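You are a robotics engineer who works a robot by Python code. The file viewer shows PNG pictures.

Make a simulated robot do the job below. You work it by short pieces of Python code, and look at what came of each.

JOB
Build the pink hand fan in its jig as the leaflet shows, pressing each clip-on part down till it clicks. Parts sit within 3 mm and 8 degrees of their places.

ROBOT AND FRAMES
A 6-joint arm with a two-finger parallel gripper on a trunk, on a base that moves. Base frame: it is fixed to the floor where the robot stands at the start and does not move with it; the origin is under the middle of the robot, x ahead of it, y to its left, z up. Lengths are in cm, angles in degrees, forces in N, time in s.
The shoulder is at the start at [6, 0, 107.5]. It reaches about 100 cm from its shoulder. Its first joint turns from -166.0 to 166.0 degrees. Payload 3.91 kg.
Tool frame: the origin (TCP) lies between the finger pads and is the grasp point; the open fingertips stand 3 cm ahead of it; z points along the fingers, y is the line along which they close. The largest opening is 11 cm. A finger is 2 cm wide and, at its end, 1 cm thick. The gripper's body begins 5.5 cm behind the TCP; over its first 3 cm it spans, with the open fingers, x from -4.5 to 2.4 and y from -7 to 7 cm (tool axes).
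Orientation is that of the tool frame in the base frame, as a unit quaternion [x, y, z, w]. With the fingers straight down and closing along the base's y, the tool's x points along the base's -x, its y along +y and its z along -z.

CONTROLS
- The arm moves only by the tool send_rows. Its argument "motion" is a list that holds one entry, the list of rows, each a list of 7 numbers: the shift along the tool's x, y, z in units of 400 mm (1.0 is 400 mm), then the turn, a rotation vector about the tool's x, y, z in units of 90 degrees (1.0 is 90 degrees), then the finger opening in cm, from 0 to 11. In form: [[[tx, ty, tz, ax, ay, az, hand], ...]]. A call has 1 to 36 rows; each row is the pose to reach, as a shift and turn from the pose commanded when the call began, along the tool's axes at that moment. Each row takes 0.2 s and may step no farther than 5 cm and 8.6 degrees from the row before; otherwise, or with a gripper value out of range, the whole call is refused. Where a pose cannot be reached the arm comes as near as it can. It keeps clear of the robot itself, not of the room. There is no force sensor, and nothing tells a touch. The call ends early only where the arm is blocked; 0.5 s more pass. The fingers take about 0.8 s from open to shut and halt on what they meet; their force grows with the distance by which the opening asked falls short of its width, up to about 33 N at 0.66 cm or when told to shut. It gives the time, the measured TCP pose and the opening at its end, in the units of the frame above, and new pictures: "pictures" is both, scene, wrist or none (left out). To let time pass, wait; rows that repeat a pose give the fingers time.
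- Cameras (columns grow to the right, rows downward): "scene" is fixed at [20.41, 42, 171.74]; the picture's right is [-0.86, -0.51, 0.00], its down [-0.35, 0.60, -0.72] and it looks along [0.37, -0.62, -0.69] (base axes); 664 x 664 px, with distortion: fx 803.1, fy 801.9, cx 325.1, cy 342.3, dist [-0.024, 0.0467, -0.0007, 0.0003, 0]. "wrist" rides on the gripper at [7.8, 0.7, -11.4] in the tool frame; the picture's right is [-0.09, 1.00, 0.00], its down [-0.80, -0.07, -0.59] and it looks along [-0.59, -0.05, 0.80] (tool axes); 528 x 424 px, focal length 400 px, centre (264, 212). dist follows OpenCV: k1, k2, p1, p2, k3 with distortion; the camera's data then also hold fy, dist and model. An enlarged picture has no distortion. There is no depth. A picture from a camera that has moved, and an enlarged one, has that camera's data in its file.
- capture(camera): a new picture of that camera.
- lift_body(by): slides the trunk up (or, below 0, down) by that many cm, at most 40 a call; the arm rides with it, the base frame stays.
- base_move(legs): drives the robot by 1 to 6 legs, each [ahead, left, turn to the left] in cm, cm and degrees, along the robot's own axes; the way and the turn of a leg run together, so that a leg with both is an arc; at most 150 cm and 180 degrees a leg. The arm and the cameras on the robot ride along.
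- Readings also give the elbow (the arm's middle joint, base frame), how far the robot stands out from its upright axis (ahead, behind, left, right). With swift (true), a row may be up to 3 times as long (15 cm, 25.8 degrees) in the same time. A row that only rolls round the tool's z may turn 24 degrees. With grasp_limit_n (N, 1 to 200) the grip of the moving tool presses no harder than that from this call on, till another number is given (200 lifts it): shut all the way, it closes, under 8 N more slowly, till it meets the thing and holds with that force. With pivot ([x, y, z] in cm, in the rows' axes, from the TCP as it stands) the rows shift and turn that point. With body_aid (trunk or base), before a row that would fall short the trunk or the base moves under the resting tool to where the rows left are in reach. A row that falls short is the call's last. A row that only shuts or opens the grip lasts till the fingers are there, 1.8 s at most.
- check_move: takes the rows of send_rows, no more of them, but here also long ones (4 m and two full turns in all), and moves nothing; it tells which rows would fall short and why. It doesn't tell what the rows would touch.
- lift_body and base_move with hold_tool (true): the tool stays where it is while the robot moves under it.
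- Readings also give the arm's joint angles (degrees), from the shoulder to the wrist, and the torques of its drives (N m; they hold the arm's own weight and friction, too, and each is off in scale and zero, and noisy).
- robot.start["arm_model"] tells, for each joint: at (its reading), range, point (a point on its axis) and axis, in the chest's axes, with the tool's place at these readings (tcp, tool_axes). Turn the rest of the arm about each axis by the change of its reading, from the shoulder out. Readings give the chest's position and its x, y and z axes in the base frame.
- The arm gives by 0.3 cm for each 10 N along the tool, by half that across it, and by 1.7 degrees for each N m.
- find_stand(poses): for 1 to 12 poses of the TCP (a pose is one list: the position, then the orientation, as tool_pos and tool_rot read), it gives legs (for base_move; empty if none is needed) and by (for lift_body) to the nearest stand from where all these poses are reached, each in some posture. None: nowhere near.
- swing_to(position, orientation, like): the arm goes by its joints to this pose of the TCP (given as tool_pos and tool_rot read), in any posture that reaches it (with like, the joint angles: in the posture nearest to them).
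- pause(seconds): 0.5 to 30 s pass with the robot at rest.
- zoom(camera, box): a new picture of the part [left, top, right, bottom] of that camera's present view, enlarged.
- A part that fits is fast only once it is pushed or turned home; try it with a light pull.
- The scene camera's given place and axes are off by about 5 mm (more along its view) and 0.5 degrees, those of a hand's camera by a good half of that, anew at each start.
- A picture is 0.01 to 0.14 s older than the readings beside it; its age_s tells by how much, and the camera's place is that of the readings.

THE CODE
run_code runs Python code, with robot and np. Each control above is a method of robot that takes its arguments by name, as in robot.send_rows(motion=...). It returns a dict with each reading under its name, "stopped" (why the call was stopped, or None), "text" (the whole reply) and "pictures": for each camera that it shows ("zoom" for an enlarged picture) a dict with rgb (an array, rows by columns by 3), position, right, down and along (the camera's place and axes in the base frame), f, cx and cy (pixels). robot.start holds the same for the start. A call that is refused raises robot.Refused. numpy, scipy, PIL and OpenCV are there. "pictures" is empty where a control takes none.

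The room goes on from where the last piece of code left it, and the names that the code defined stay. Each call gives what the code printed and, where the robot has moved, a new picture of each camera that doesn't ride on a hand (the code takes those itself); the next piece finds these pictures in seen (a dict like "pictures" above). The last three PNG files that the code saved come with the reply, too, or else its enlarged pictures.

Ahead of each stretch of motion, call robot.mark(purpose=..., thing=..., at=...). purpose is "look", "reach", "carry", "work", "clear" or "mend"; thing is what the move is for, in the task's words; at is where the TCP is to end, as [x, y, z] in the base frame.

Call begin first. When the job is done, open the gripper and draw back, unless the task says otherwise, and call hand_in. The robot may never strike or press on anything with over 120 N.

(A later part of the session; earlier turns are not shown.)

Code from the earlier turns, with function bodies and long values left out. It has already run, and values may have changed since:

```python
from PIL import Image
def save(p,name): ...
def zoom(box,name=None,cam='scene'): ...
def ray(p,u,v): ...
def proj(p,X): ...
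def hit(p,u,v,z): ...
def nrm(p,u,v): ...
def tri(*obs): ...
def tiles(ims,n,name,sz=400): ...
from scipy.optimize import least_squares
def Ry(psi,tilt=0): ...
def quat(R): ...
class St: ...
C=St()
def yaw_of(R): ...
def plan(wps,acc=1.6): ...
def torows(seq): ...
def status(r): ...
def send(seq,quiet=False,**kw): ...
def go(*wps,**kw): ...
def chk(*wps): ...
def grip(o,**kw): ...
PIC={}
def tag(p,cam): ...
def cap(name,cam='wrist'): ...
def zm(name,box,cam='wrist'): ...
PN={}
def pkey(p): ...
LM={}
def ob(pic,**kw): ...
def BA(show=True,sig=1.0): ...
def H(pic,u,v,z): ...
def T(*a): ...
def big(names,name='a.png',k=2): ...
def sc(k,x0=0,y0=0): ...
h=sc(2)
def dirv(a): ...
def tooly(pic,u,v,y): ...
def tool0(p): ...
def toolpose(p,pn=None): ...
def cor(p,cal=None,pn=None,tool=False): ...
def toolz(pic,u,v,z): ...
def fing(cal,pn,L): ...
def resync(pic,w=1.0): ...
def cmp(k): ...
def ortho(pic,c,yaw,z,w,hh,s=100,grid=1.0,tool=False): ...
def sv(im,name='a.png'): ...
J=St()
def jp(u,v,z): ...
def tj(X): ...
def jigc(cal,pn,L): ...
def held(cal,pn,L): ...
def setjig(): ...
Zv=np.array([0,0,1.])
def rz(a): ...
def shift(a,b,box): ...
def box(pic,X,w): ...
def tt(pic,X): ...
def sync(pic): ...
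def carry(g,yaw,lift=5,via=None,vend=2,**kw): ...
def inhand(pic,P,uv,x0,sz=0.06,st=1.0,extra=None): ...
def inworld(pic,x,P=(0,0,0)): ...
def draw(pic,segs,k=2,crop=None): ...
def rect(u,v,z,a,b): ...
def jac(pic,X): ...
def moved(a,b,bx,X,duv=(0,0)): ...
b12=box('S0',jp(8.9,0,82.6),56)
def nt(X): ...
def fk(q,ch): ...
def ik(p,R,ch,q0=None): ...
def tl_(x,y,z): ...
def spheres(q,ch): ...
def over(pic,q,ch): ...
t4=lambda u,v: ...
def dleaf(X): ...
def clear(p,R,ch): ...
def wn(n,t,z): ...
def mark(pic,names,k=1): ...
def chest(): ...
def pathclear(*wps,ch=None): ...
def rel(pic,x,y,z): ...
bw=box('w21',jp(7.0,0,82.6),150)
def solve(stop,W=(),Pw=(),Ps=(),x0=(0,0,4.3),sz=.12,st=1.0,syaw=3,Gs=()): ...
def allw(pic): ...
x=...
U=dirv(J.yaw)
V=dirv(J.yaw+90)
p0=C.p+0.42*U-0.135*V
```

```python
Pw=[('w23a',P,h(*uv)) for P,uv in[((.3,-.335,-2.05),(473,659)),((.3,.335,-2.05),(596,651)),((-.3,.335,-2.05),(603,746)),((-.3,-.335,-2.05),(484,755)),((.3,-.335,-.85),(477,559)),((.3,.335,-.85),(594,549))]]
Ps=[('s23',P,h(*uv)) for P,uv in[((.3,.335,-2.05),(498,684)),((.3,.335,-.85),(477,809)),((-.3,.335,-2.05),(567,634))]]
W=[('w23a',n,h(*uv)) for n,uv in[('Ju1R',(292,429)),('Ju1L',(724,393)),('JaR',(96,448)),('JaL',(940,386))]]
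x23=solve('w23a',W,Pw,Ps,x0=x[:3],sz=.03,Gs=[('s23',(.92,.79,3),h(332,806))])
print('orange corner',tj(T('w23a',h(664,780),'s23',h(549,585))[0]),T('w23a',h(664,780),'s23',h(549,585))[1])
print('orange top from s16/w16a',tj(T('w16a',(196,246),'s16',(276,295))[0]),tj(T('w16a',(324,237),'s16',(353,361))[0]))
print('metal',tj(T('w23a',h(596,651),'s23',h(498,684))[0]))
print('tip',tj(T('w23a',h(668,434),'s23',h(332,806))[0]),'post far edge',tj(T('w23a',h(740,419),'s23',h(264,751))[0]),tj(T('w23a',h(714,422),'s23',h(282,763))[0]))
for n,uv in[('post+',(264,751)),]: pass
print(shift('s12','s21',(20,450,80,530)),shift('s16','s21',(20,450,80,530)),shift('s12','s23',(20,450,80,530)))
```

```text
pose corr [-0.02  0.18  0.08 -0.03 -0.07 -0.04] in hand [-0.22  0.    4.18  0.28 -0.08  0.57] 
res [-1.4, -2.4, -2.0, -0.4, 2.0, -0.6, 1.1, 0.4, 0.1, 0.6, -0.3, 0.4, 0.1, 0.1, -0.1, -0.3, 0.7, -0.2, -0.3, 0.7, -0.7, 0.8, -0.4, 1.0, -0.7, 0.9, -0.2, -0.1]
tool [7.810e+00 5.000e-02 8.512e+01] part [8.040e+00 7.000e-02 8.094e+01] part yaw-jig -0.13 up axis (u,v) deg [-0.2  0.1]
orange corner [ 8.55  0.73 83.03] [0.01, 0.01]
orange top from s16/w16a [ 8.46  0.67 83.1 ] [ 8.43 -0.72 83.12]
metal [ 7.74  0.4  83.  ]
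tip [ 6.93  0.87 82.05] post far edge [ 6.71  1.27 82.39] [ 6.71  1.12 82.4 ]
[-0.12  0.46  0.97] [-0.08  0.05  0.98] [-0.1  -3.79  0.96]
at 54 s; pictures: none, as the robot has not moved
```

```python
robot.mark(purpose='mend',thing='black contact',at=list(p0-1.72*Zv))
p0=p0-0.04*U-0.05*V
r=go(dict(p=p0-0.6*Zv,v=.6),quiet=True)
r=go(dict(p=p0-2.9*Zv,v=.5))
zm('s25',b12,'scene');zm('w25a',bw)
print('press',moved('s23','s25',(235,310,280,410),jp(7.7,0,82.7)),'in hand',shift('w23a','w25a',(225,270,310,350)))
r=go(dict(p=p0-1.42*Zv,v=.5))
zm('s26',b12,'scene');zm('w26a',bw)
print('pull: shell',moved('s25','s26',(105,375,155,460),jp(6.5,1,82)),moved('s25','s26',(20,450,80,530),jp(5.5,1,82)),'part',moved('s25','s26',(235,310,280,410),jp(7.7,0,82.7)),'in hand',shift('w23a','w26a',(225,270,310,350)))
tiles([PIC[k]['rgb'] for k in('w25a','s25','w26a','s26')],4,'a.png',450)
```

```text
t 55.7 pos [40.82, -30.01, 84.93] err [ 0.17 -0.15  1.03] yaw -109.63 roterr [-0.19 -0.13 -0.04] open 1.5 stop None 
  j [23.7, 45.7, 0.0, 115.8, -0.4, 18.4, 71.5] tq [0.59, -4.9, 0.14, 0.05, 0.24, -0.48, 0.04] trunk [12.26, -2.09, 107.56]
press dz -0.23 side -0.03 q 0.99 in hand [-0.11  4.99  0.99]
t 56.9 pos [40.76, -30.0, 85.4] err [ 0.11 -0.14  0.02] yaw -109.63 roterr [-0.09 -0.07 -0.04] open 1.49 stop None 
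  j [23.7, 44.7, 0.0, 116.0, -0.1, 19.1, 71.2] tq [0.0, -11.89, -0.15, -0.83, -0.21, 0.04, 0.14] trunk [12.48, -2.2, 107.5]
pull: shell dz 0.01 side -0.00 q 0.91 dz 0.02 side 0.00 q 0.99 part dz 0.41 side 0.01 q 0.99 in hand [-0.15  5.01  0.99]
at 57 s; pictures: scene, a.png
```

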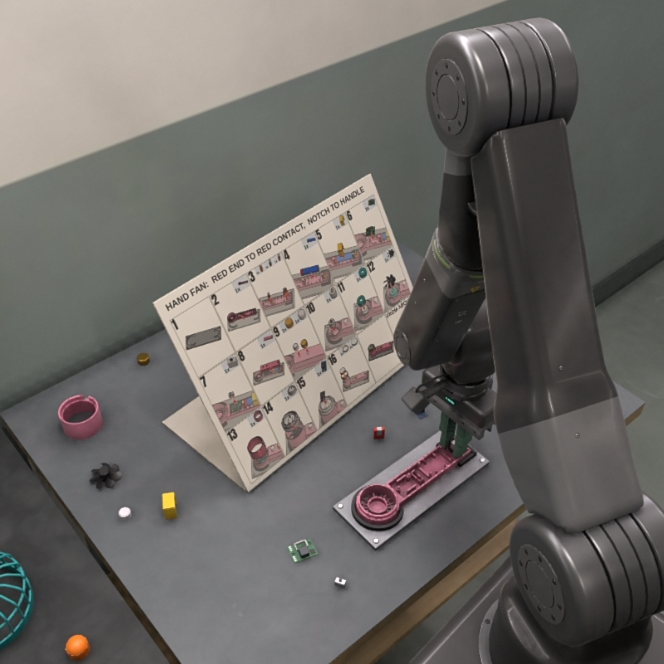

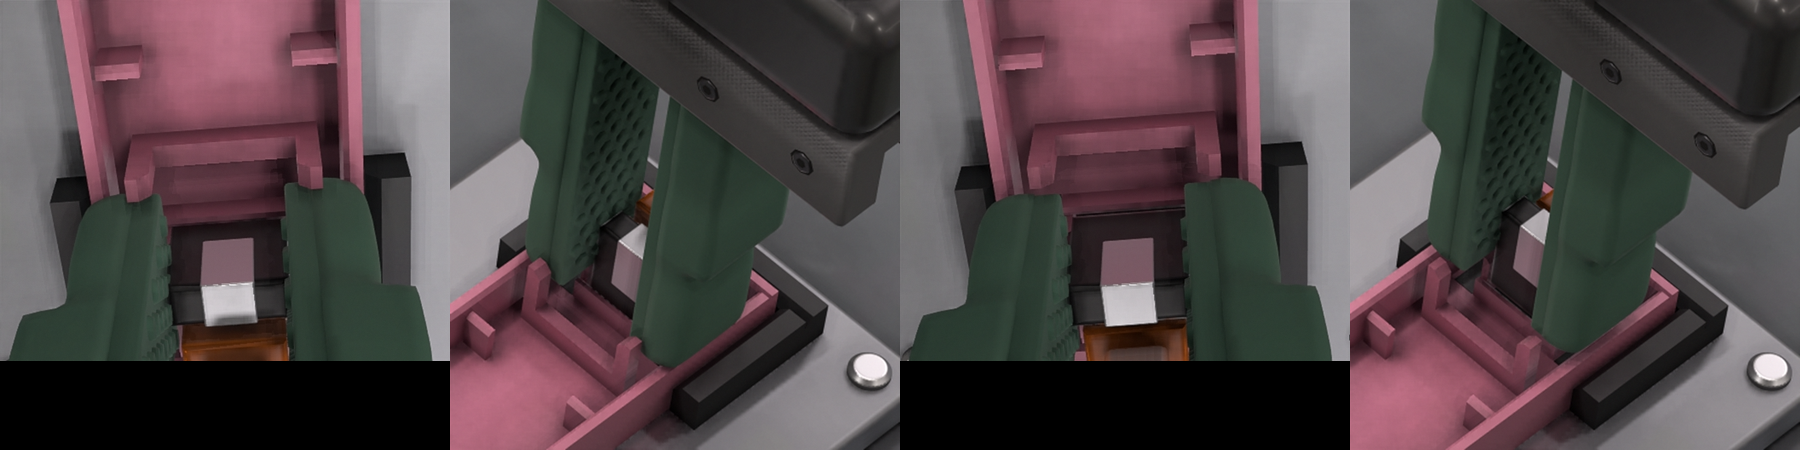

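```python
rc=np.mean([LM[k] for k in('r1','r2','r3','r4')],0);d=LM['r3']+LM['r4']-LM['r1']-LM['r2'];ry=np.degrees(np.arctan2(d[1],d[0]))-90;print(rc,ry)
robot.mark(purpose='work',thing='black contact',at=list(p0-1.9*Zv))
go(dict(p=p0-1.9*Zv,v=.5),quiet=True)
robot.mark(purpose='clear',thing='black contact',at=list(p0+3*Zv))
grip(2.3,quiet=True)
robot.mark(purpose='reach',thing='red contact',at=[rc[0],rc[1],84.2])
wps=[dict(p=p0+3*Zv,r=2,v=3),dict(p=[rc[0],rc[1],89],yaw=ry,o=3,r=1.5),dict(p=[rc[0],rc[1],87.3],v=2)]
pathclear(*wps);r=go(*wps)
cap('w27');zm('w27a',box('w27',rc-Zv,110));zm('s27',b12,'scene');big(['w27a'],'a.png');big(['s27'],'b.png',1)
```

```text
[ 51.66817529 -28.10911482  81.95746889] -51.96841571388327
rows 12 leaflet (np.float64(6.2), 'row', 11, 'link', np.float64(6.0)) wall 35.9 ikerr 0.00 qmin [ 12.  38. 105.  -0.  20.  25.] qmax [ 24.  45. 116.  -0.  32.  71.]
t 61.6 pos [51.88, -28.06, 87.34] err [0.21 0.05 0.04] yaw -51.85 roterr [ 0.16 -0.46  0.12] open 2.98 stop None 
  j [12.3, 45.1, 0.0, 104.3, 0.5, 30.3, 24.3] tq [0.66, -13.88, 1.14, -1.72, -0.42, 0.03, -0.04] trunk [12.52, -2.18, 107.51]
at 62 s; pictures: scene, a.png, b.png
```

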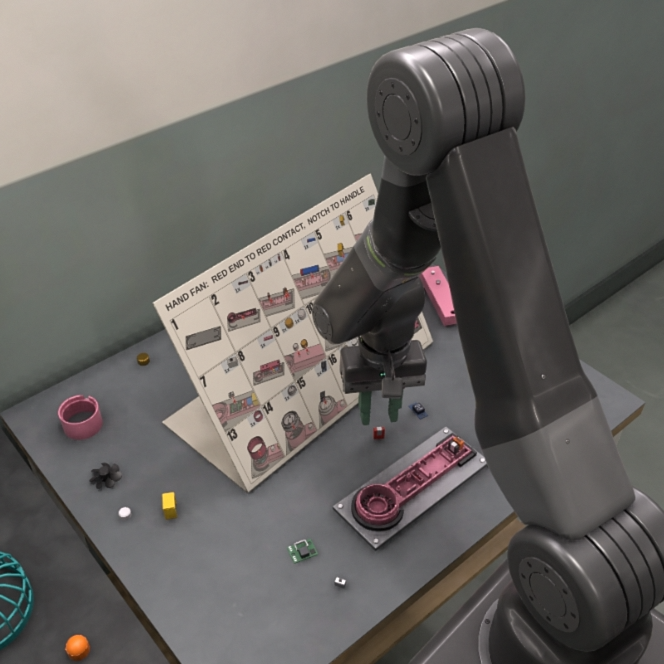

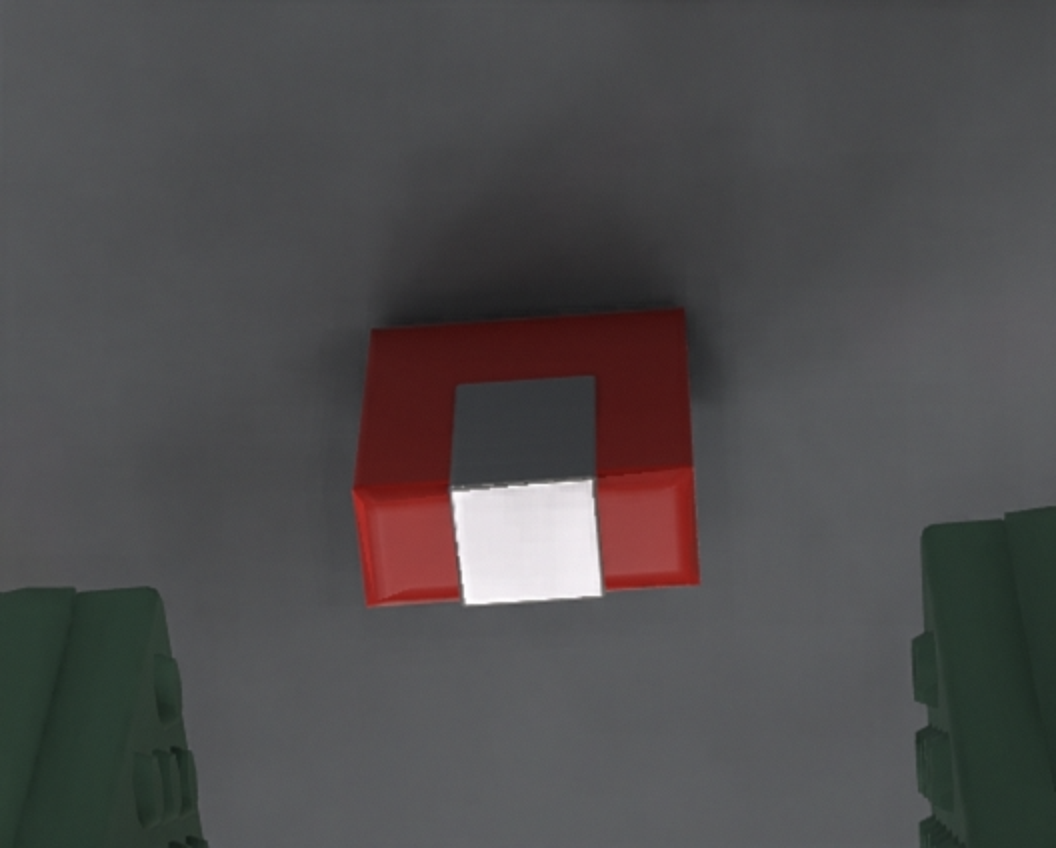

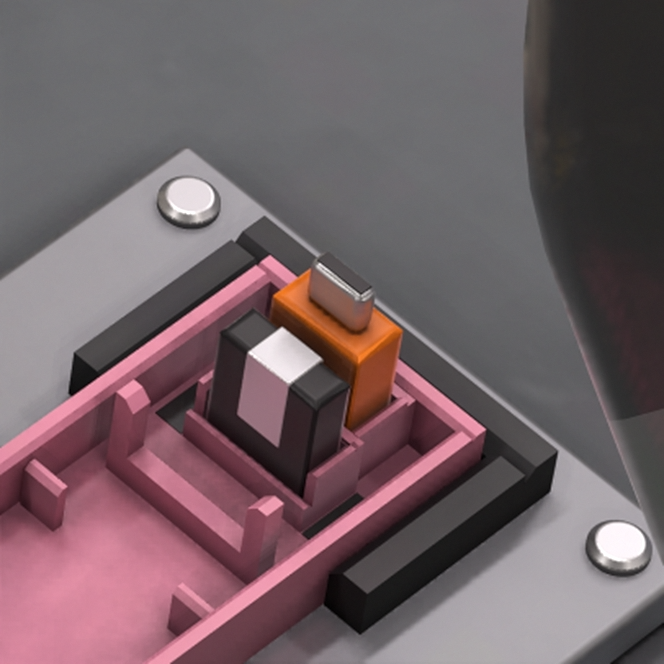

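```python
def onplane(pic,uv,u=None,v=None):
    o,d=ray(cor(pic),*uv);n,c=(U,u) if u is not None else (V,v);return tj(o+d*(c-(o-J.c)@n)/(d@n))
zm('s27z',box('S0',jp(8.3,0,82.4),36),'scene');big(['s27z'],'a.png',2)
Image.fromarray(PIC['s8a']['rgb'][140:400,200:460]).resize((1040,1040),Image.BICUBIC).save('b.png')
print('black',onplane('s27',(219,335),v=.8),onplane('s27',(313,411),v=-.8),'metal',onplane('s27',(247,354),v=.335),onplane('s27',(287,386),v=-.335))
print('orange',onplane('s27',(273,295),v=.7),onplane('s27',(354,361),v=-.7))
print('wall',onplane('s27',(309,479),v=-.9),onplane('s27',(487,429),v=-1.8))
```

```text
black [ 7.67  0.8  82.83] [ 7.61 -0.8  82.94] metal [ 7.66  0.34 82.91] [ 7.65 -0.34 82.94]
orange [ 8.48  0.7  83.04] [ 8.39 -0.7  83.17]
wall [ 7.62 -0.9  81.72] [ 9.79 -1.8  81.8 ]
at 62 s; pictures: a.png, b.png
```

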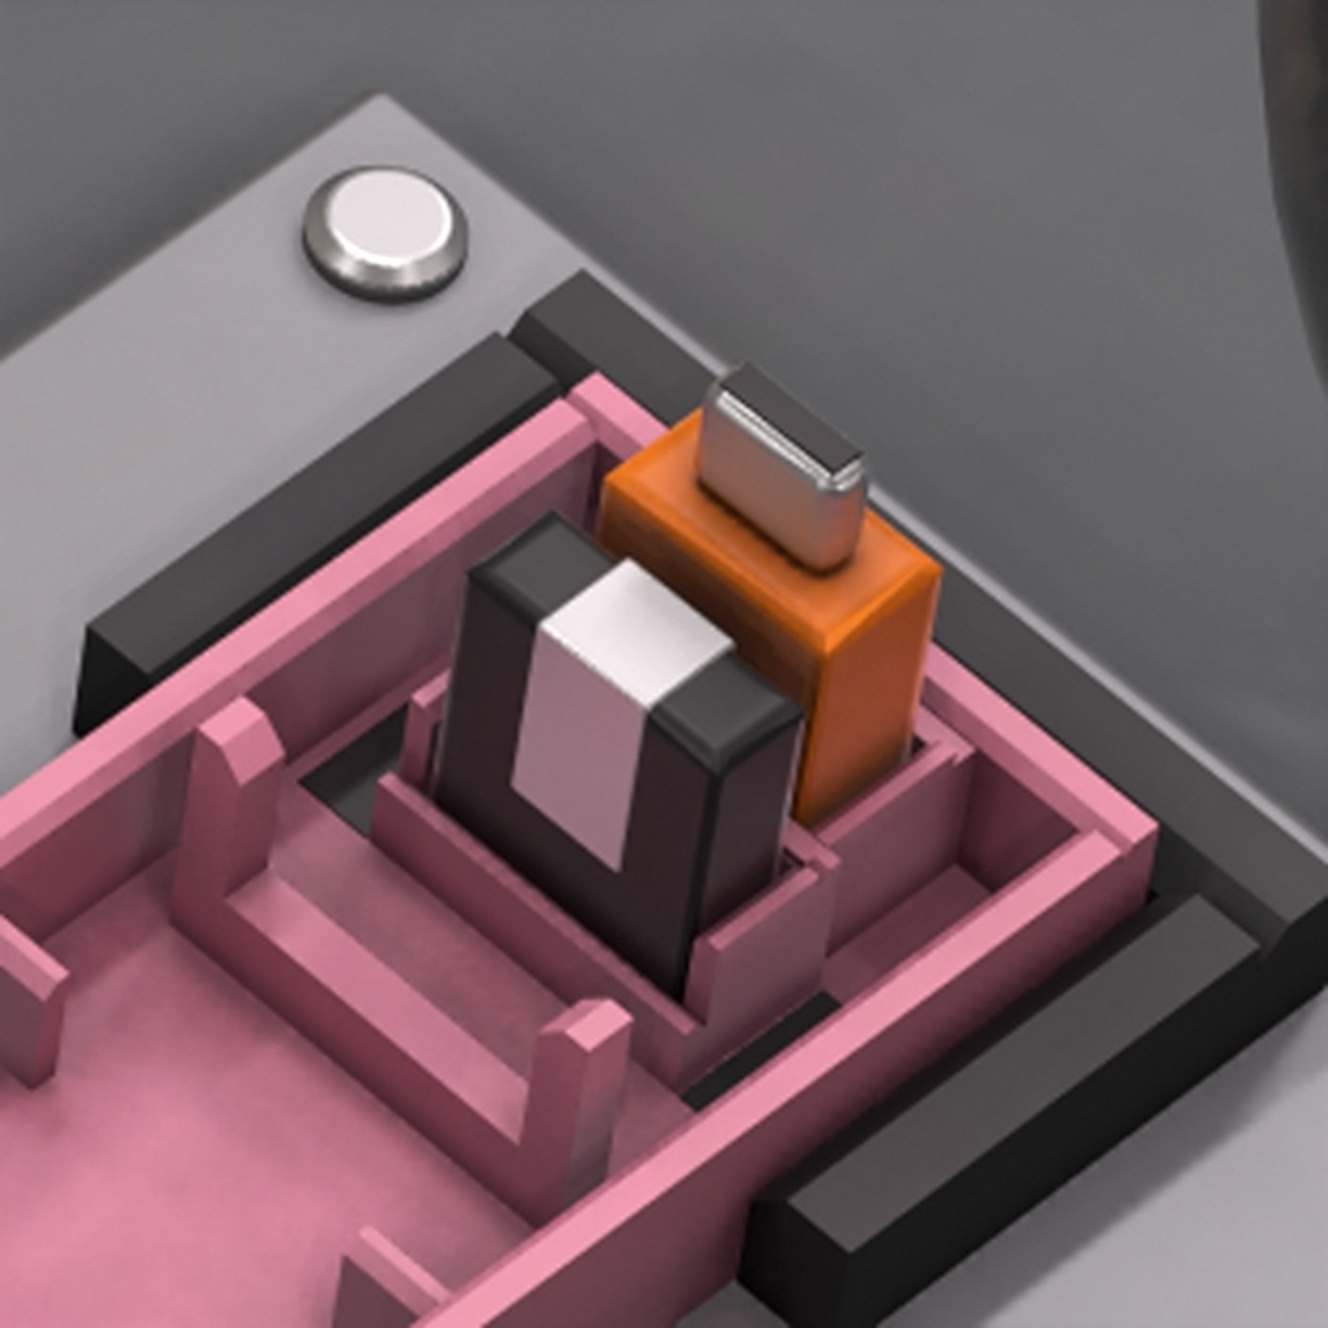

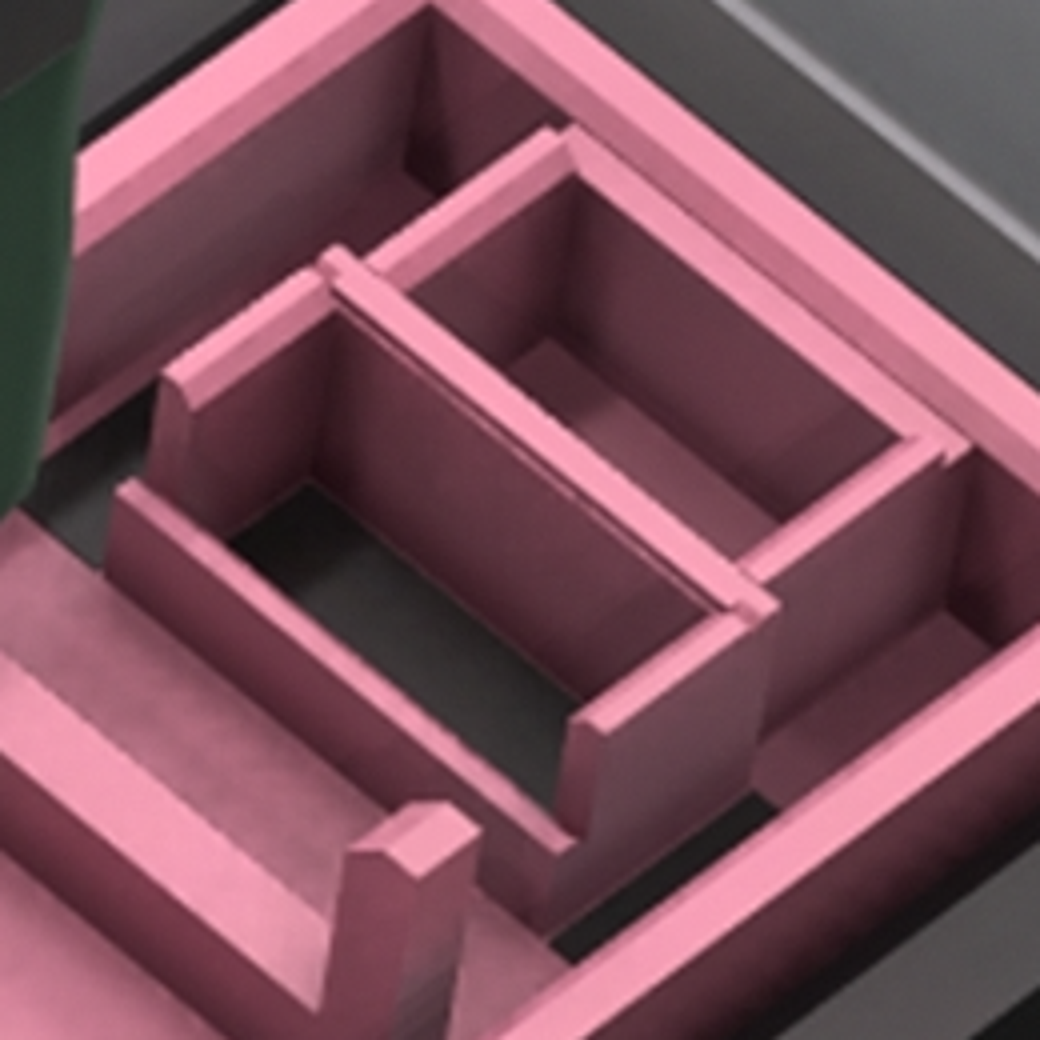

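```python
W=[('w27a',n,h(*uv)) for n,uv in[('r3',(451,489)),('r2',(594,478)),('r1',(603,596)),('r4',(464,606)),('r6',(456,384)),('r5',(595,376))]]
def locate(stop,W):
    k=pkey(PIC[stop])
    def f(y): return np.concatenate([(proj(cor(pic,pn={k:y}),LM[X] if isinstance(X,str) else X)[0]-uv)/1.5 for pic,X,uv in W]+[y[:3]/.08,y[3:6]/.13])
    s=least_squares(f,np.zeros(6),loss='soft_l1',f_scale=2);PN[k]=s.x;print('pose corr',np.round(s.x,2),'res',np.round(s.fun[:-6],1).tolist())
locate('w27',W);m=[toolz('w27a',*w[2],tt('w27',rc)[2]) for w in W[:4]];c=np.mean(m,0);d=m[1]+m[2]-m[0]-m[3];dyaw=np.degrees(np.arctan2(d[0],d[1]));print(c,dyaw)
sync('w27');g=rel('w27',c[0]-0.13,c[1],84.25)
go(dict(p=g,R=rz(dyaw)@C.R,o=2.6,v=1.5),quiet=True);r=grip(0.8)
gb=jp(0.755+0.13,0,86.9)
robot.mark(purpose='carry',thing='red contact',at=list(jp(.885,0,85.15)))
r=carry(gb,J.yaw,lift=4.5)
cap('w28');bw=box('w28',jp(-0.2,0,82.6),150);zm('w28a',bw);bs=box('S0',jp(0.3,0,82.8),56);zm('s28',bs,'scene');big(['w28a'],'a.png');big(['s28'],'b.png',1)
```

```text
pose corr [-0.06  0.12  0.06  0.    0.04  0.06] res [48.1, -4.1, -47.5, 3.0, -45.1, 2.8, 46.9, -3.2, 46.2, -2.9, -44.9, 3.5]
[-0.08275 -0.173    5.343  ] -0.30110117450240154
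t 63.4 pos [51.89, -28.51, 84.25] err [ 0.17 -0.28  0.  ] yaw -52.36 roterr [ 0.16 -0.2  -0.09] open 1.51 stop None 
  j [12.8, 49.5, 0.0, 103.6, 0.6, 26.8, 24.2] tq [0.14, -14.05, 0.92, -1.15, -0.42, -0.04, -0.04] trunk [12.53, -2.19, 107.51]
t 66.2 pos [43.11, -23.52, 86.91] err [-0.04 -0.11  0.01] yaw -110.11 roterr [ 0.09  0.07 -0.02] open 1.51 stop None 
  j [12.0, 41.0, 0.0, 120.3, 0.2, 18.7, 83.0] tq [1.06, -11.48, 0.35, -0.68, -0.15, -0.05, -0.13] trunk [12.5, -2.18, 107.51]
at 66 s; pictures: scene, a.png, b.png
```

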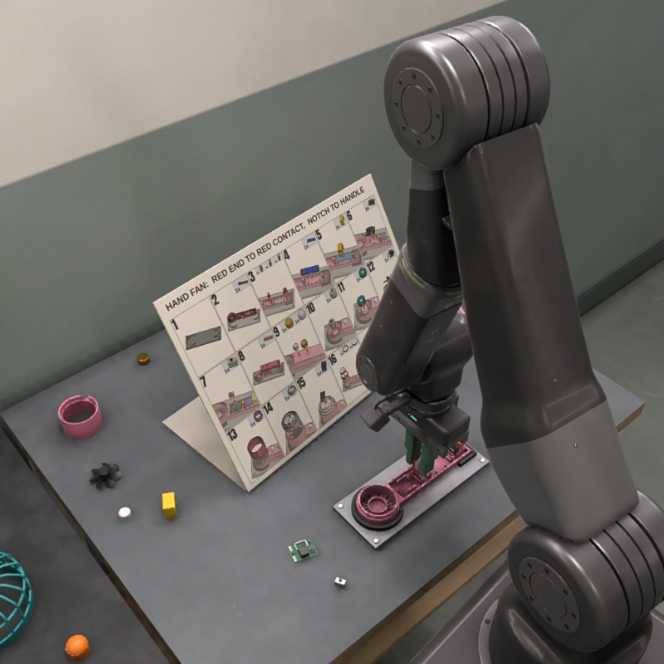

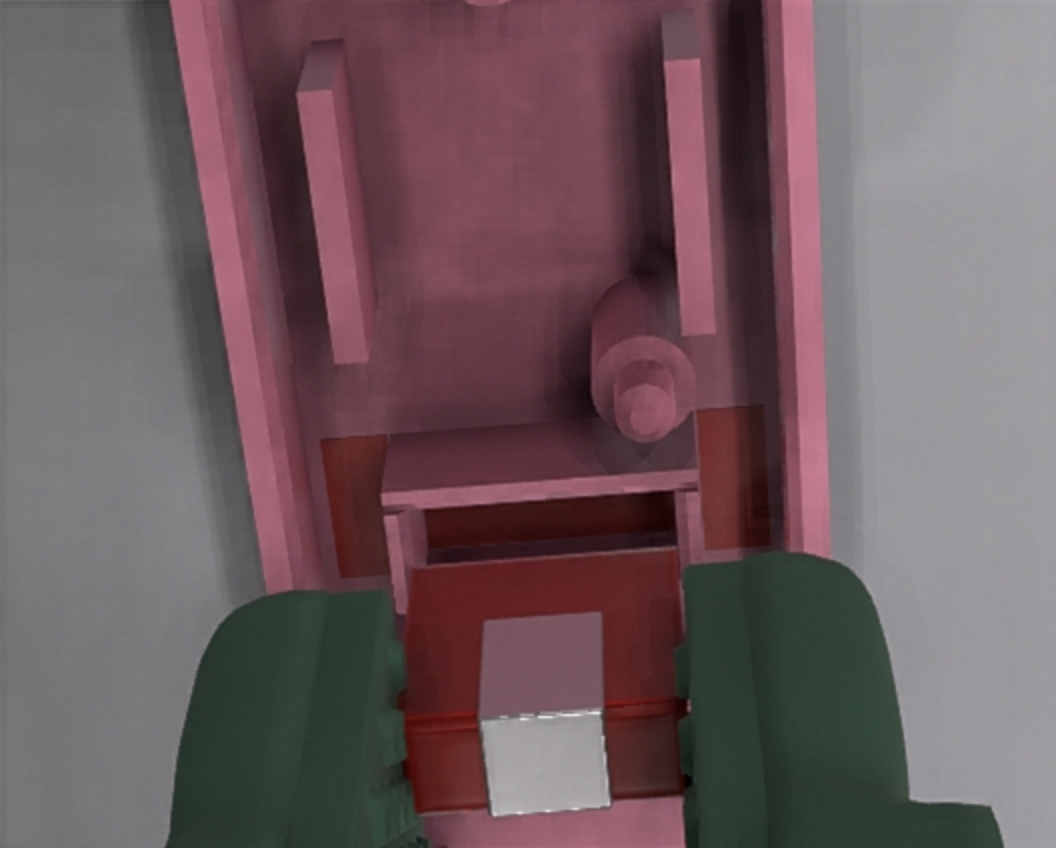

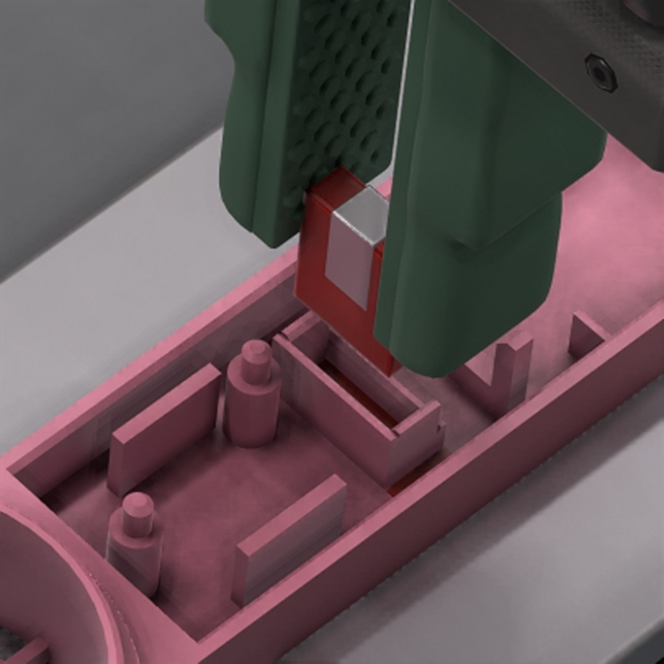

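```python
def shellshift(pic,**kw):
    d=np.mean([H(pic,*uv,LM[n][2])-LM[n] for n,uv in kw.items()],0);print('shell shift',np.round([d@U,d@V],3),[np.round((H(pic,*uv,LM[n][2])-LM[n])[:2],2).tolist() for n,uv in kw.items()]);return d
ds=shellshift('s28',Jsp2=(256,346),Jsp1=(138,498),Jrb1=(273,336),Jrb2=(389,439),Jc1=(6,468),Jc2=(199,643))
W=[('w28a',LM[n]+ds,h(*uv)) for n,uv in[('Jsp2',(645,412)),('Jrb2',(381,492)),('Jrb1',(698,468))]]
Pw=[('w28a',P,h(*uv)) for P,uv in[((.3,-.335,-2.05),(480,719)),((.3,.335,-2.05),(604,709)),((-.3,.335,-2.05),(611,806)),((-.3,-.335,-2.05),(492,815)),((.3,-.335,-.85),(484,621)),((.3,.335,-.85),(601,613)),((.3,-.8,0),(413,569)),((.3,.8,0),(678,549))]]
Ps=[('s28',P,uv) for P,uv in[((.3,.8,0),(296,296)),((.3,-.8,0),(388,376)),((.3,.335,-2.05),(333,212)),((.3,-.335,-2.05),(373,246)),((.3,.335,-.85),(325,277)),((.3,-.335,-.85),(364,311))]]
x=solve('w28',W,Pw,Ps,x0=(.13,0,4.35))
for a,b in[((297,93),(247,553)),((368,361),(334,474)),((699,57),(111,434)),((682,334),(220,372))]: X,e=T('w28a',h(*a),'s28',b);print(tj(X),e)
sv(np.hstack([ortho('s28',jp(.75,0,0),J.yaw,81.86,2.6,2.6,250,.2),ortho('w8a',jp(.75,0,0),J.yaw,81.86,2.6,2.6,250,.2)]))
```

```text
shell shift [0.014 0.032] [[0.03, -0.03], [0.03, -0.04], [0.02, 0.01], [0.01, -0.03], [0.04, -0.01], [0.03, -0.04]]
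pose corr [ 0.09  0.1  -0.06 -0.01 -0.01 -0.03] in hand [ 0.17  0.    4.27  0.35 -0.94  0.35] 
res [-0.3, 1.2, 0.5, -0.6, -0.8, 1.1, -0.0, -0.7, -0.3, -0.2, 0.4, 0.3, -0.5, 0.2, 0.8, 0.7, 0.4, 0.3, -0.4, -0.8, 0.1, -1.0, -0.5, -0.4, 1.3, 1.4, -0.3, -0.4, 0.0, 0.1, 0.8, -1.1, 1.5, -0.6]
tool [9.000e-01 7.000e-02 8.692e+01] part [7.300e-01 6.000e-02 8.265e+01] part yaw-jig -0.37 up axis (u,v) deg [-0.9  0.5]
[-2.2  -1.1  81.95] [0.01, 0.01]
[-0.59 -0.92 81.88] [0.01, 0.01]
[-2.18  1.18 81.88] [0.01, 0.01]
[-0.62  0.98 81.94] [0.01, 0.01]
at 66 s; pictures: a.png
```

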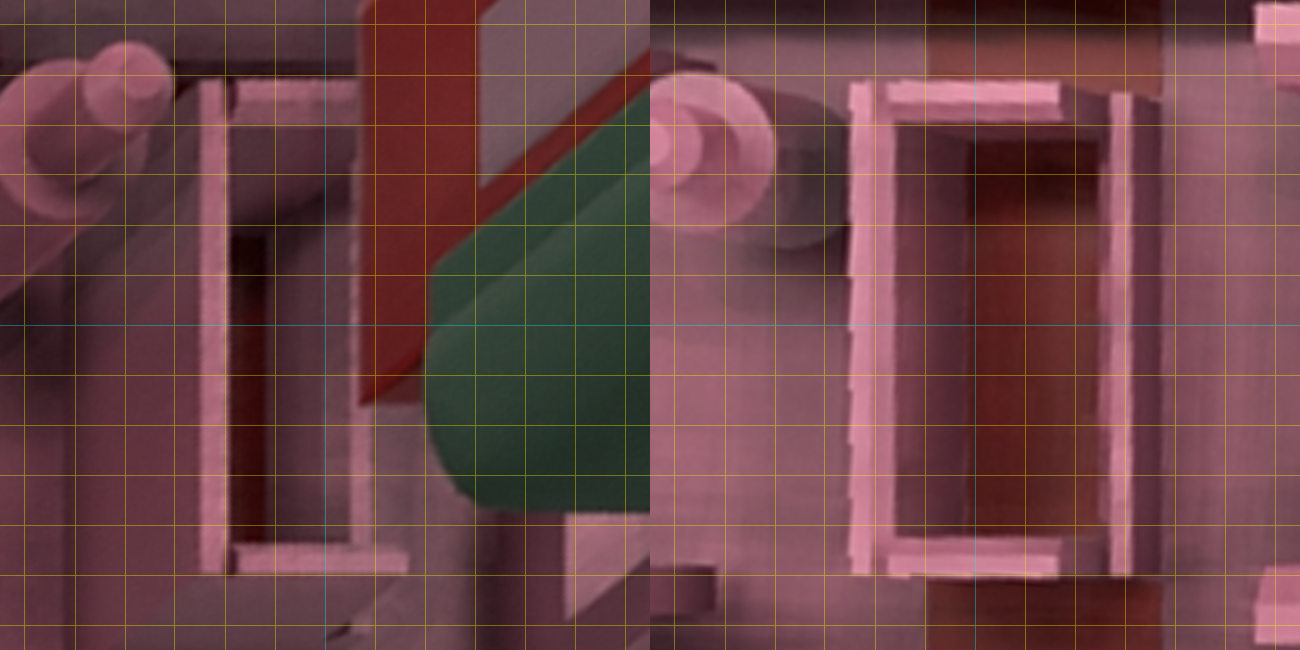

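```python
p0=C.p+0.01*U-0.05*V
robot.mark(purpose='work',thing='red contact',at=list(p0-1.8*Zv))
def probe(n,dz,ref,pb,X,wref,wb,v=.4,R=None,duv=(0,0)):
    r=go(dict(p=p0+dz*Zv,v=v,**({} if R is None else {'R':R})),quiet=True);zm('s'+n,bs,'scene');zm('w'+n,bw)
    print('cmd %.2f'%dz,moved(ref,'s'+n,pb,X,duv),'in hand',shift(wref,'w'+n,wb),'z',r['tool_pos'][2],'tq',r['joint torques'][1],r['joint torques'][3],r['stopped'])
pb=(318,178,378,275);wb=(228,300,312,412);X=jp(.5,.2,84)
probe('29a',-1.45,'s28',pb,X,'w28a',wb,R=rz(.3)@C.R,duv=(.01,-.05))
for i,dz in enumerate((-1.95,-2.3,-2.65)): probe('29'+'bcd'[i],dz,'s28',pb,X,'w28a',wb,duv=(.01,-.05))
big(['w29d','s29d'],'a.png',1)
```

```text
cmd -1.45 dz -1.27 side -0.09 q 0.92 in hand [0.03 0.   0.99] z 85.63 tq -11.49 -0.42 None
cmd -1.95 dz -1.62 side -0.03 q 0.91 in hand [-0.42  1.82  0.95] z 85.32 tq -10.77 -0.15 None
cmd -2.30 dz -1.63 side -0.03 q 0.91 in hand [-0.23  1.85  0.95] z 85.31 tq -8.34 0.09 None
cmd -2.65 dz -1.63 side -0.03 q 0.92 in hand [-0.4  10.48  0.94] z 84.92 tq -7.9 0.35 None
at 69 s; pictures: scene, a.png
```

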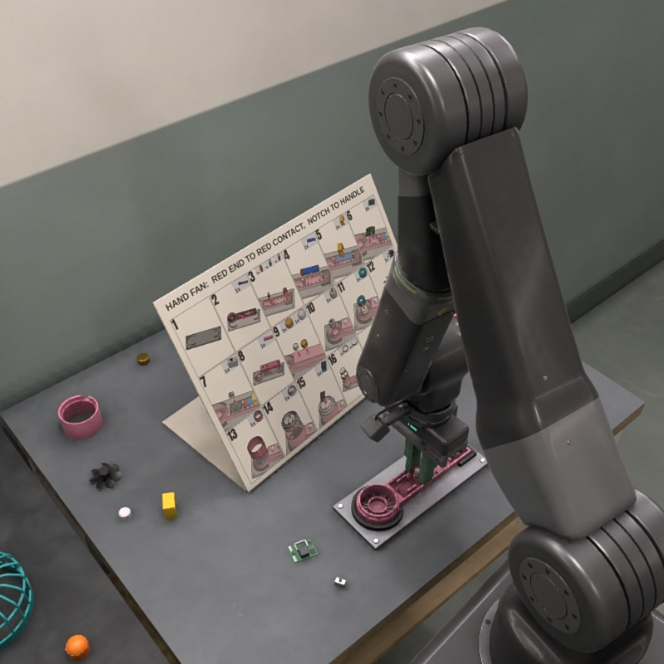

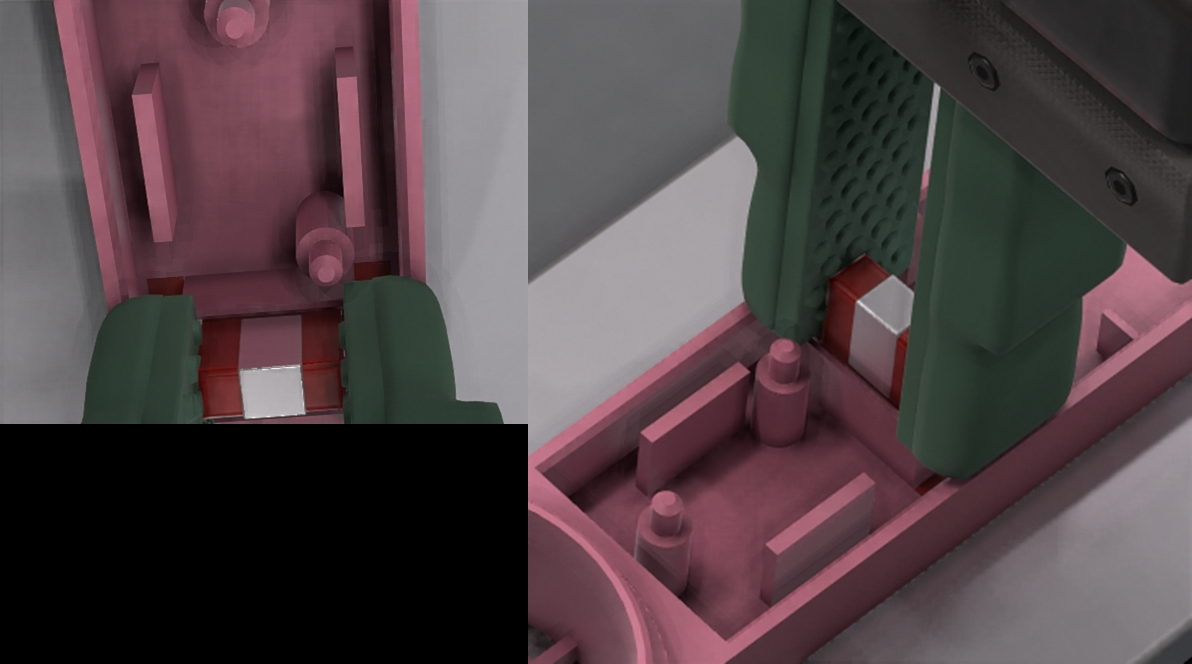

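```python
print('red metal',onplane('s29d',(328,299),v=.345),onplane('s29d',(369,333),v=-.325))
print('hover',onplane('s28',(333,212),v=.41),onplane('s28',(373,246),v=-.26))
print('black metal',onplane('s27z',h(541,623),v=.335),onplane('s27z',h(646,708),v=-.335))
zm('s29z',box('S0',jp(.5,0,82.4),36),'scene');big(['s29z'],'a.png',2)
W=[('w29d',LM[n]+ds,uv) for n,uv in[('Jsp2',(326,269)),('Jsp1',(234,29))]]
Pw=[('w29d',P,uv) for P,uv in[((.3,-.335,-2.05),(240,369)),((.3,.335,-2.05),(303,365)),((-.3,.335,-2.05),(306,414)),((-.3,-.335,-2.05),(246,418)),((.3,-.335,-.85),(242,319)),((.3,.335,-.85),(301,315))]]
x2=solve('w29d',W,Pw,[('s29d',(.3,.335,-2.05),(328,299)),('s29d',(.3,-.335,-2.05),(369,333))],x0=(.17,0,4.07))
```

```text
red metal [ 0.42  0.35 83.08] [ 0.43 -0.33 83.1 ]
hover [ 0.4   0.41 84.67] [ 0.39 -0.26 84.71]
black metal [ 7.69  0.34 82.93] [ 7.68 -0.34 82.94]
pose corr [ 0.06  0.14  0.06 -0.01 -0.01 -0.04] in hand [ 0.17 -0.    4.1   0.6   0.04  0.7 ] 
res [-0.2, 1.5, 0.3, -2.3, 0.2, 0.4, -0.5, 0.1, 0.3, -0.3, -0.5, -0.0, 0.4, 0.1, -0.0, -0.1, 0.0, -0.2, -0.5, 0.4]
tool [9.500e-01 4.000e-02 8.503e+01] part [7.800e-01 4.000e-02 8.094e+01] part yaw-jig -0.71 up axis (u,v) deg [0.1 0.6]
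at 69 s; pictures: a.png
```

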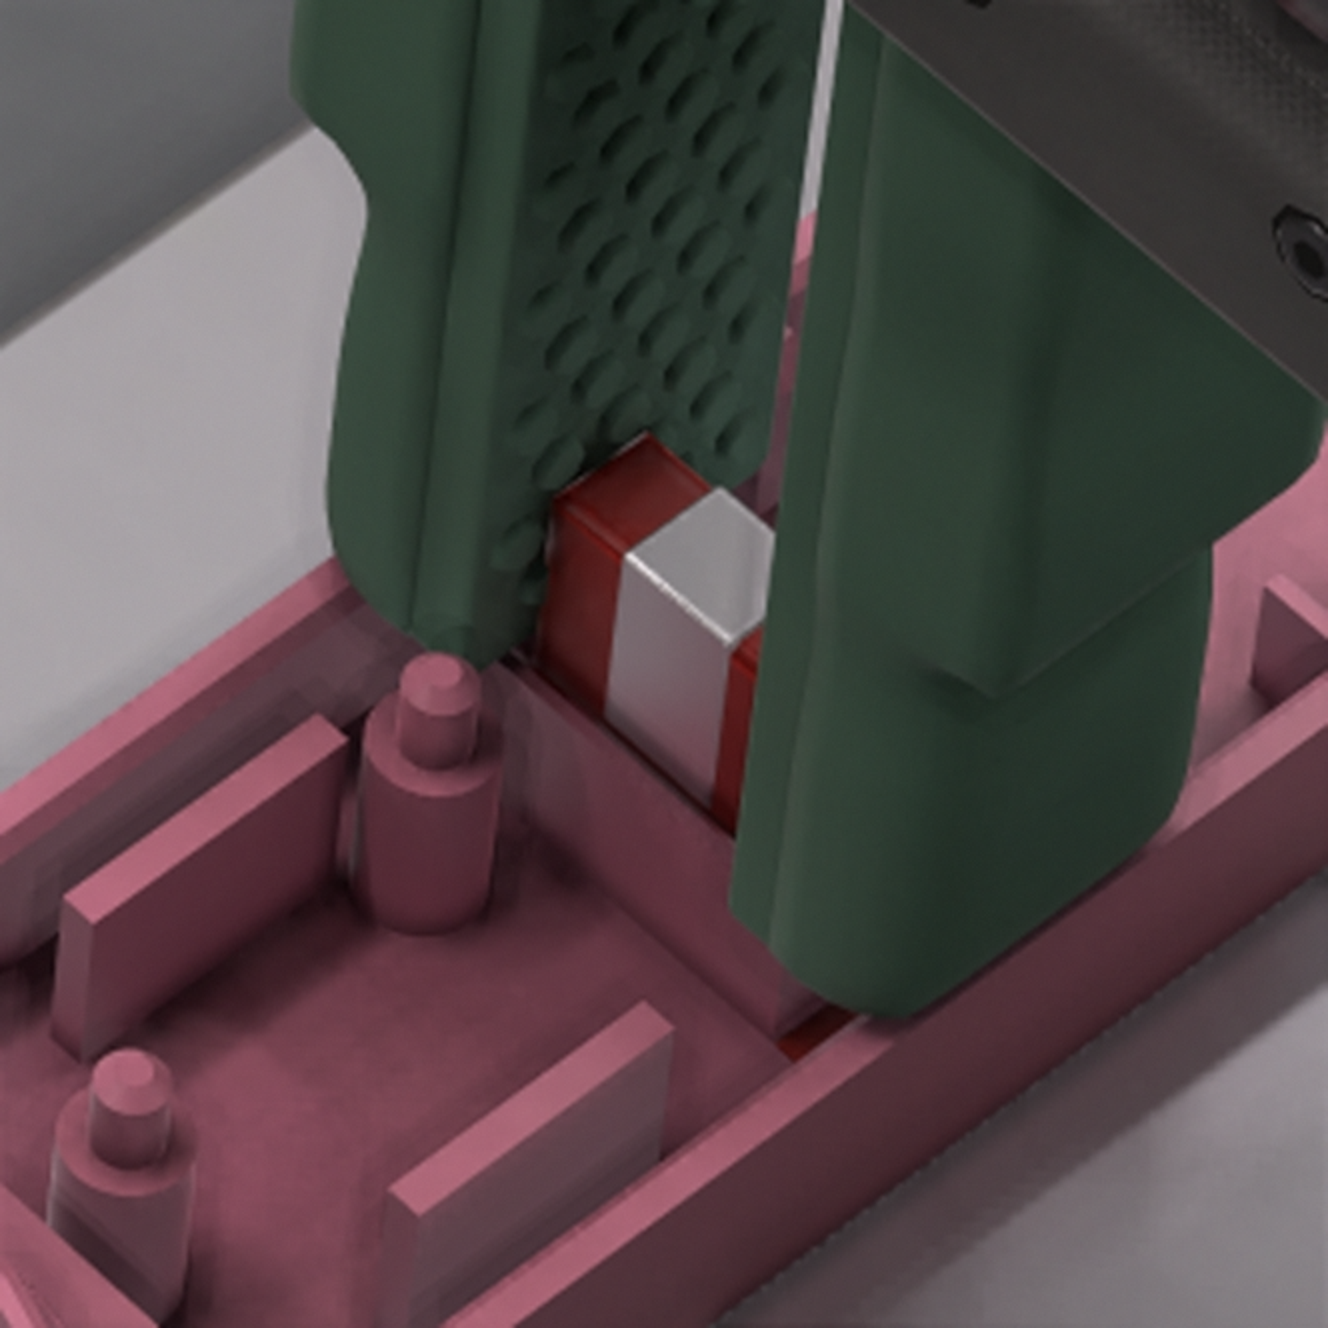

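```python
probe('30',-1.6,'s29d',(312,262,375,350),X,'w29d',(228,310,312,422))
print('shell',moved('s29d','s30',(105,480,170,560),jp(-2.9,0,82)),moved('s29d','s30',(300,465,355,520),jp(-.6,-1,82)))
big(['w30','s30'],'a.png',1)
```

```text
cmd -1.60 dz 0.44 side -0.03 q 0.99 in hand [ 0.08 -0.01  0.98] z 85.44 tq -12.45 0.01 None
shell dz 0.09 side 0.00 q 0.98 dz 0.10 side 0.01 q 0.99
at 70 s; pictures: scene, a.png
```

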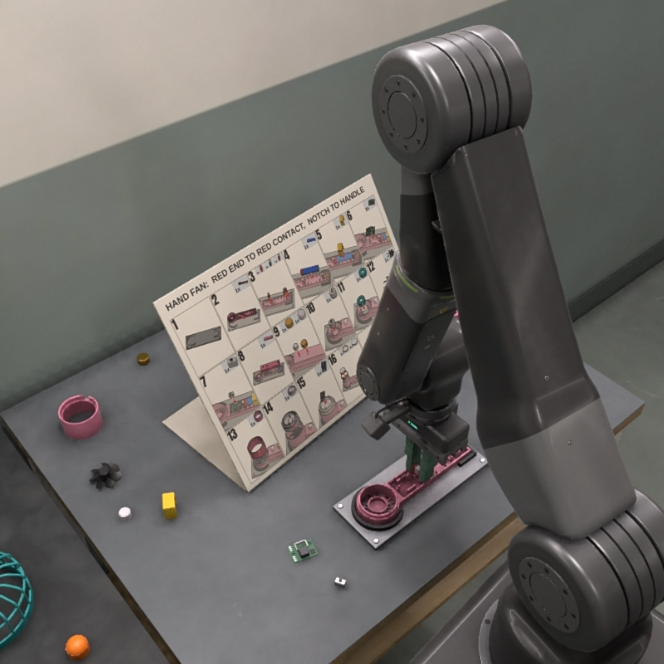

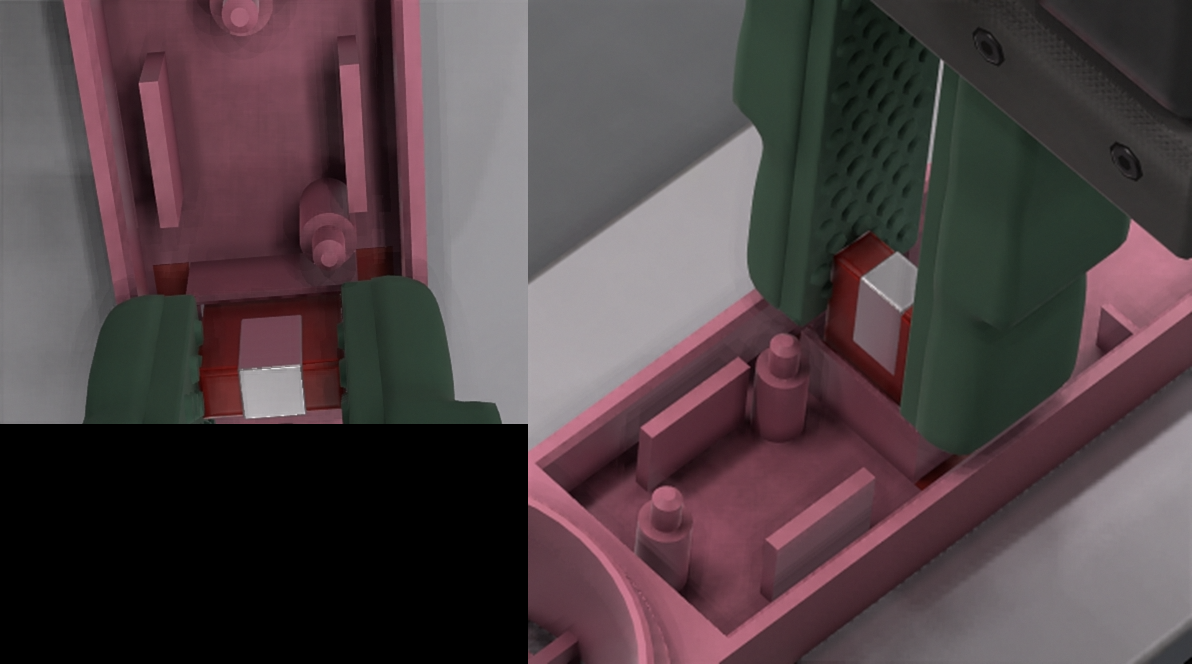

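```python
robot.mark(purpose='work',thing='red contact',at=list(p0-2.2*Zv))
go(dict(p=p0-2.2*Zv,v=.5),quiet=True)
robot.mark(purpose='clear',thing='red contact',at=list(p0+3*Zv))
grip(2.3,quiet=True)
for a,b in[((657,268),(127,455)),((705,237),(108,462)),((648,91),(66,488)),((744,87),(27,466))]: X,e=T('w21a',h(*a),'s21',b);print(tj(X),e)
big(['z_batt'],'a.png',1)
Image.fromarray(PIC['w17']['rgb'][0:70,400:490]).resize((540,420),Image.BICUBIC).save('b.png')
Image.fromarray(PIC['w9']['rgb'][200:260,360:460]).resize((600,360),Image.BICUBIC).save('c.png')
```

```text
[ 6.39  0.93 81.43] [0.01, 0.01]
[ 6.4   1.23 80.98] [0.03, 0.03]
[ 5.24  0.92 81.71] [0.05, 0.05]
[ 5.26  1.52 81.56] [0.0, 0.0]
at 71 s; pictures: scene, a.png, b.png, c.png
```

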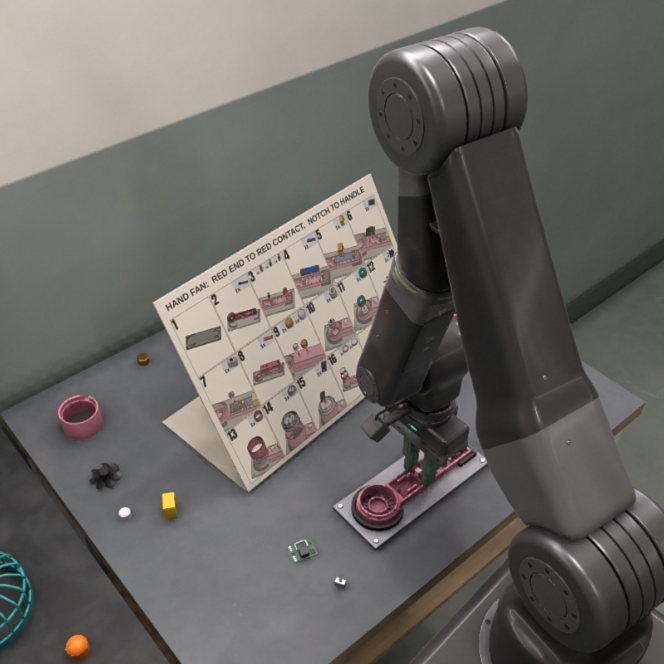

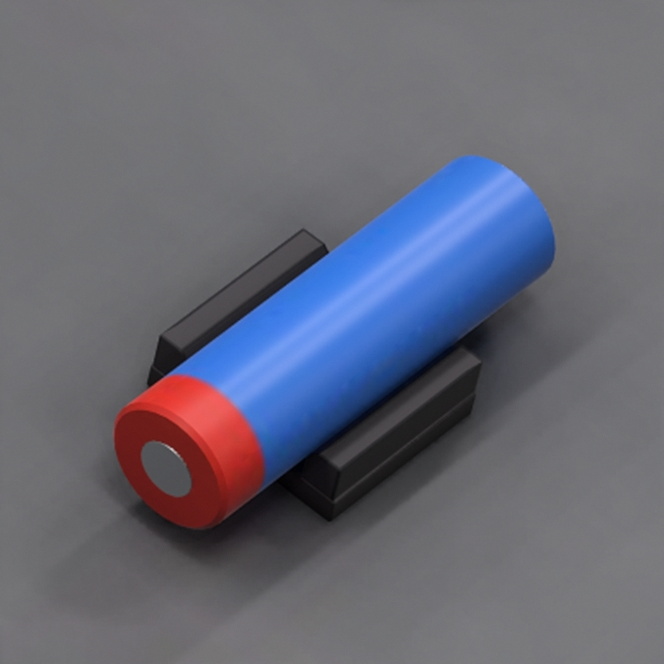

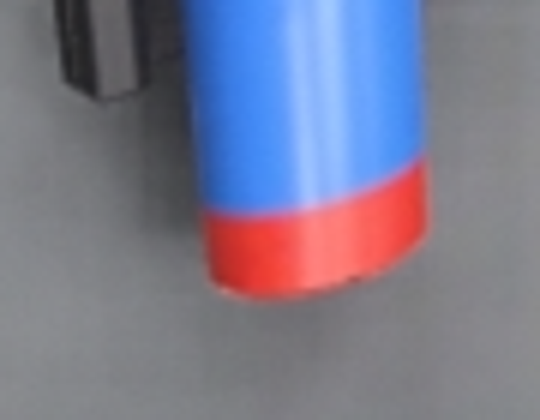

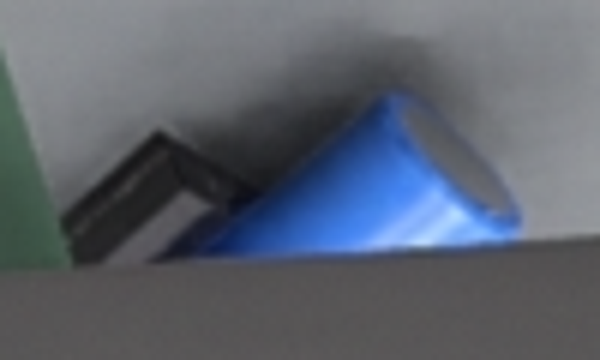

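```python
e1=H('z_batt',165,469,81.17);b1=H('z_batt',331,521,79.87);b2=H('z_batt',472,415,79.87);d=b2-b1;by=np.degrees(np.arctan2(d[1],d[0]));bcn=e1+3.25*dirv(by);print(e1,by,bcn,np.linalg.norm(d),onplane)
robot.mark(purpose='reach',thing='battery',at=[bcn[0],bcn[1],84.05])
wps=[dict(p=p0+3.5*Zv,r=2,v=3),dict(p=[bcn[0],bcn[1],90],yaw=by,o=4,r=2),dict(p=[bcn[0],bcn[1],87.5],v=2)]
pathclear(*wps);r=go(*wps)
cap('w31');zm('w31a',box('w31',bcn,220));big(['w31a'],'a.png');zm('s31',box('S0',jp(4.5,0,82),90),'scene');big(['s31'],'b.png',1)
```

```text
[ 34.3  -37.    81.17] -110.77908129699179 [ 33.14701169 -40.03860461  81.17      ] 2.7060118255469616 <function onplane at 0x7f5f57be87c0>
rows 10 leaflet (np.float64(13.1), 'row', 0, 'link', np.float64(5.0)) wall 43.3 ikerr 0.00 qmin [ 12.  36. 108.  -0.  16.  53.] qmax [ 43.  44. 121.  -0.  31.  84.]
t 73.9 pos [33.22, -40.31, 87.51] err [ 0.07 -0.27  0.01] yaw -110.52 roterr [ 0.07 -0.09  0.26] open 4.02 stop None 
  j [43.6, 43.7, 0.0, 107.6, 0.1, 28.7, 52.0] tq [1.13, -13.38, 0.09, -2.42, -0.3, 0.02, 0.0] trunk [12.5, -2.17, 107.51]
at 74 s; pictures: scene, a.png, b.png
```

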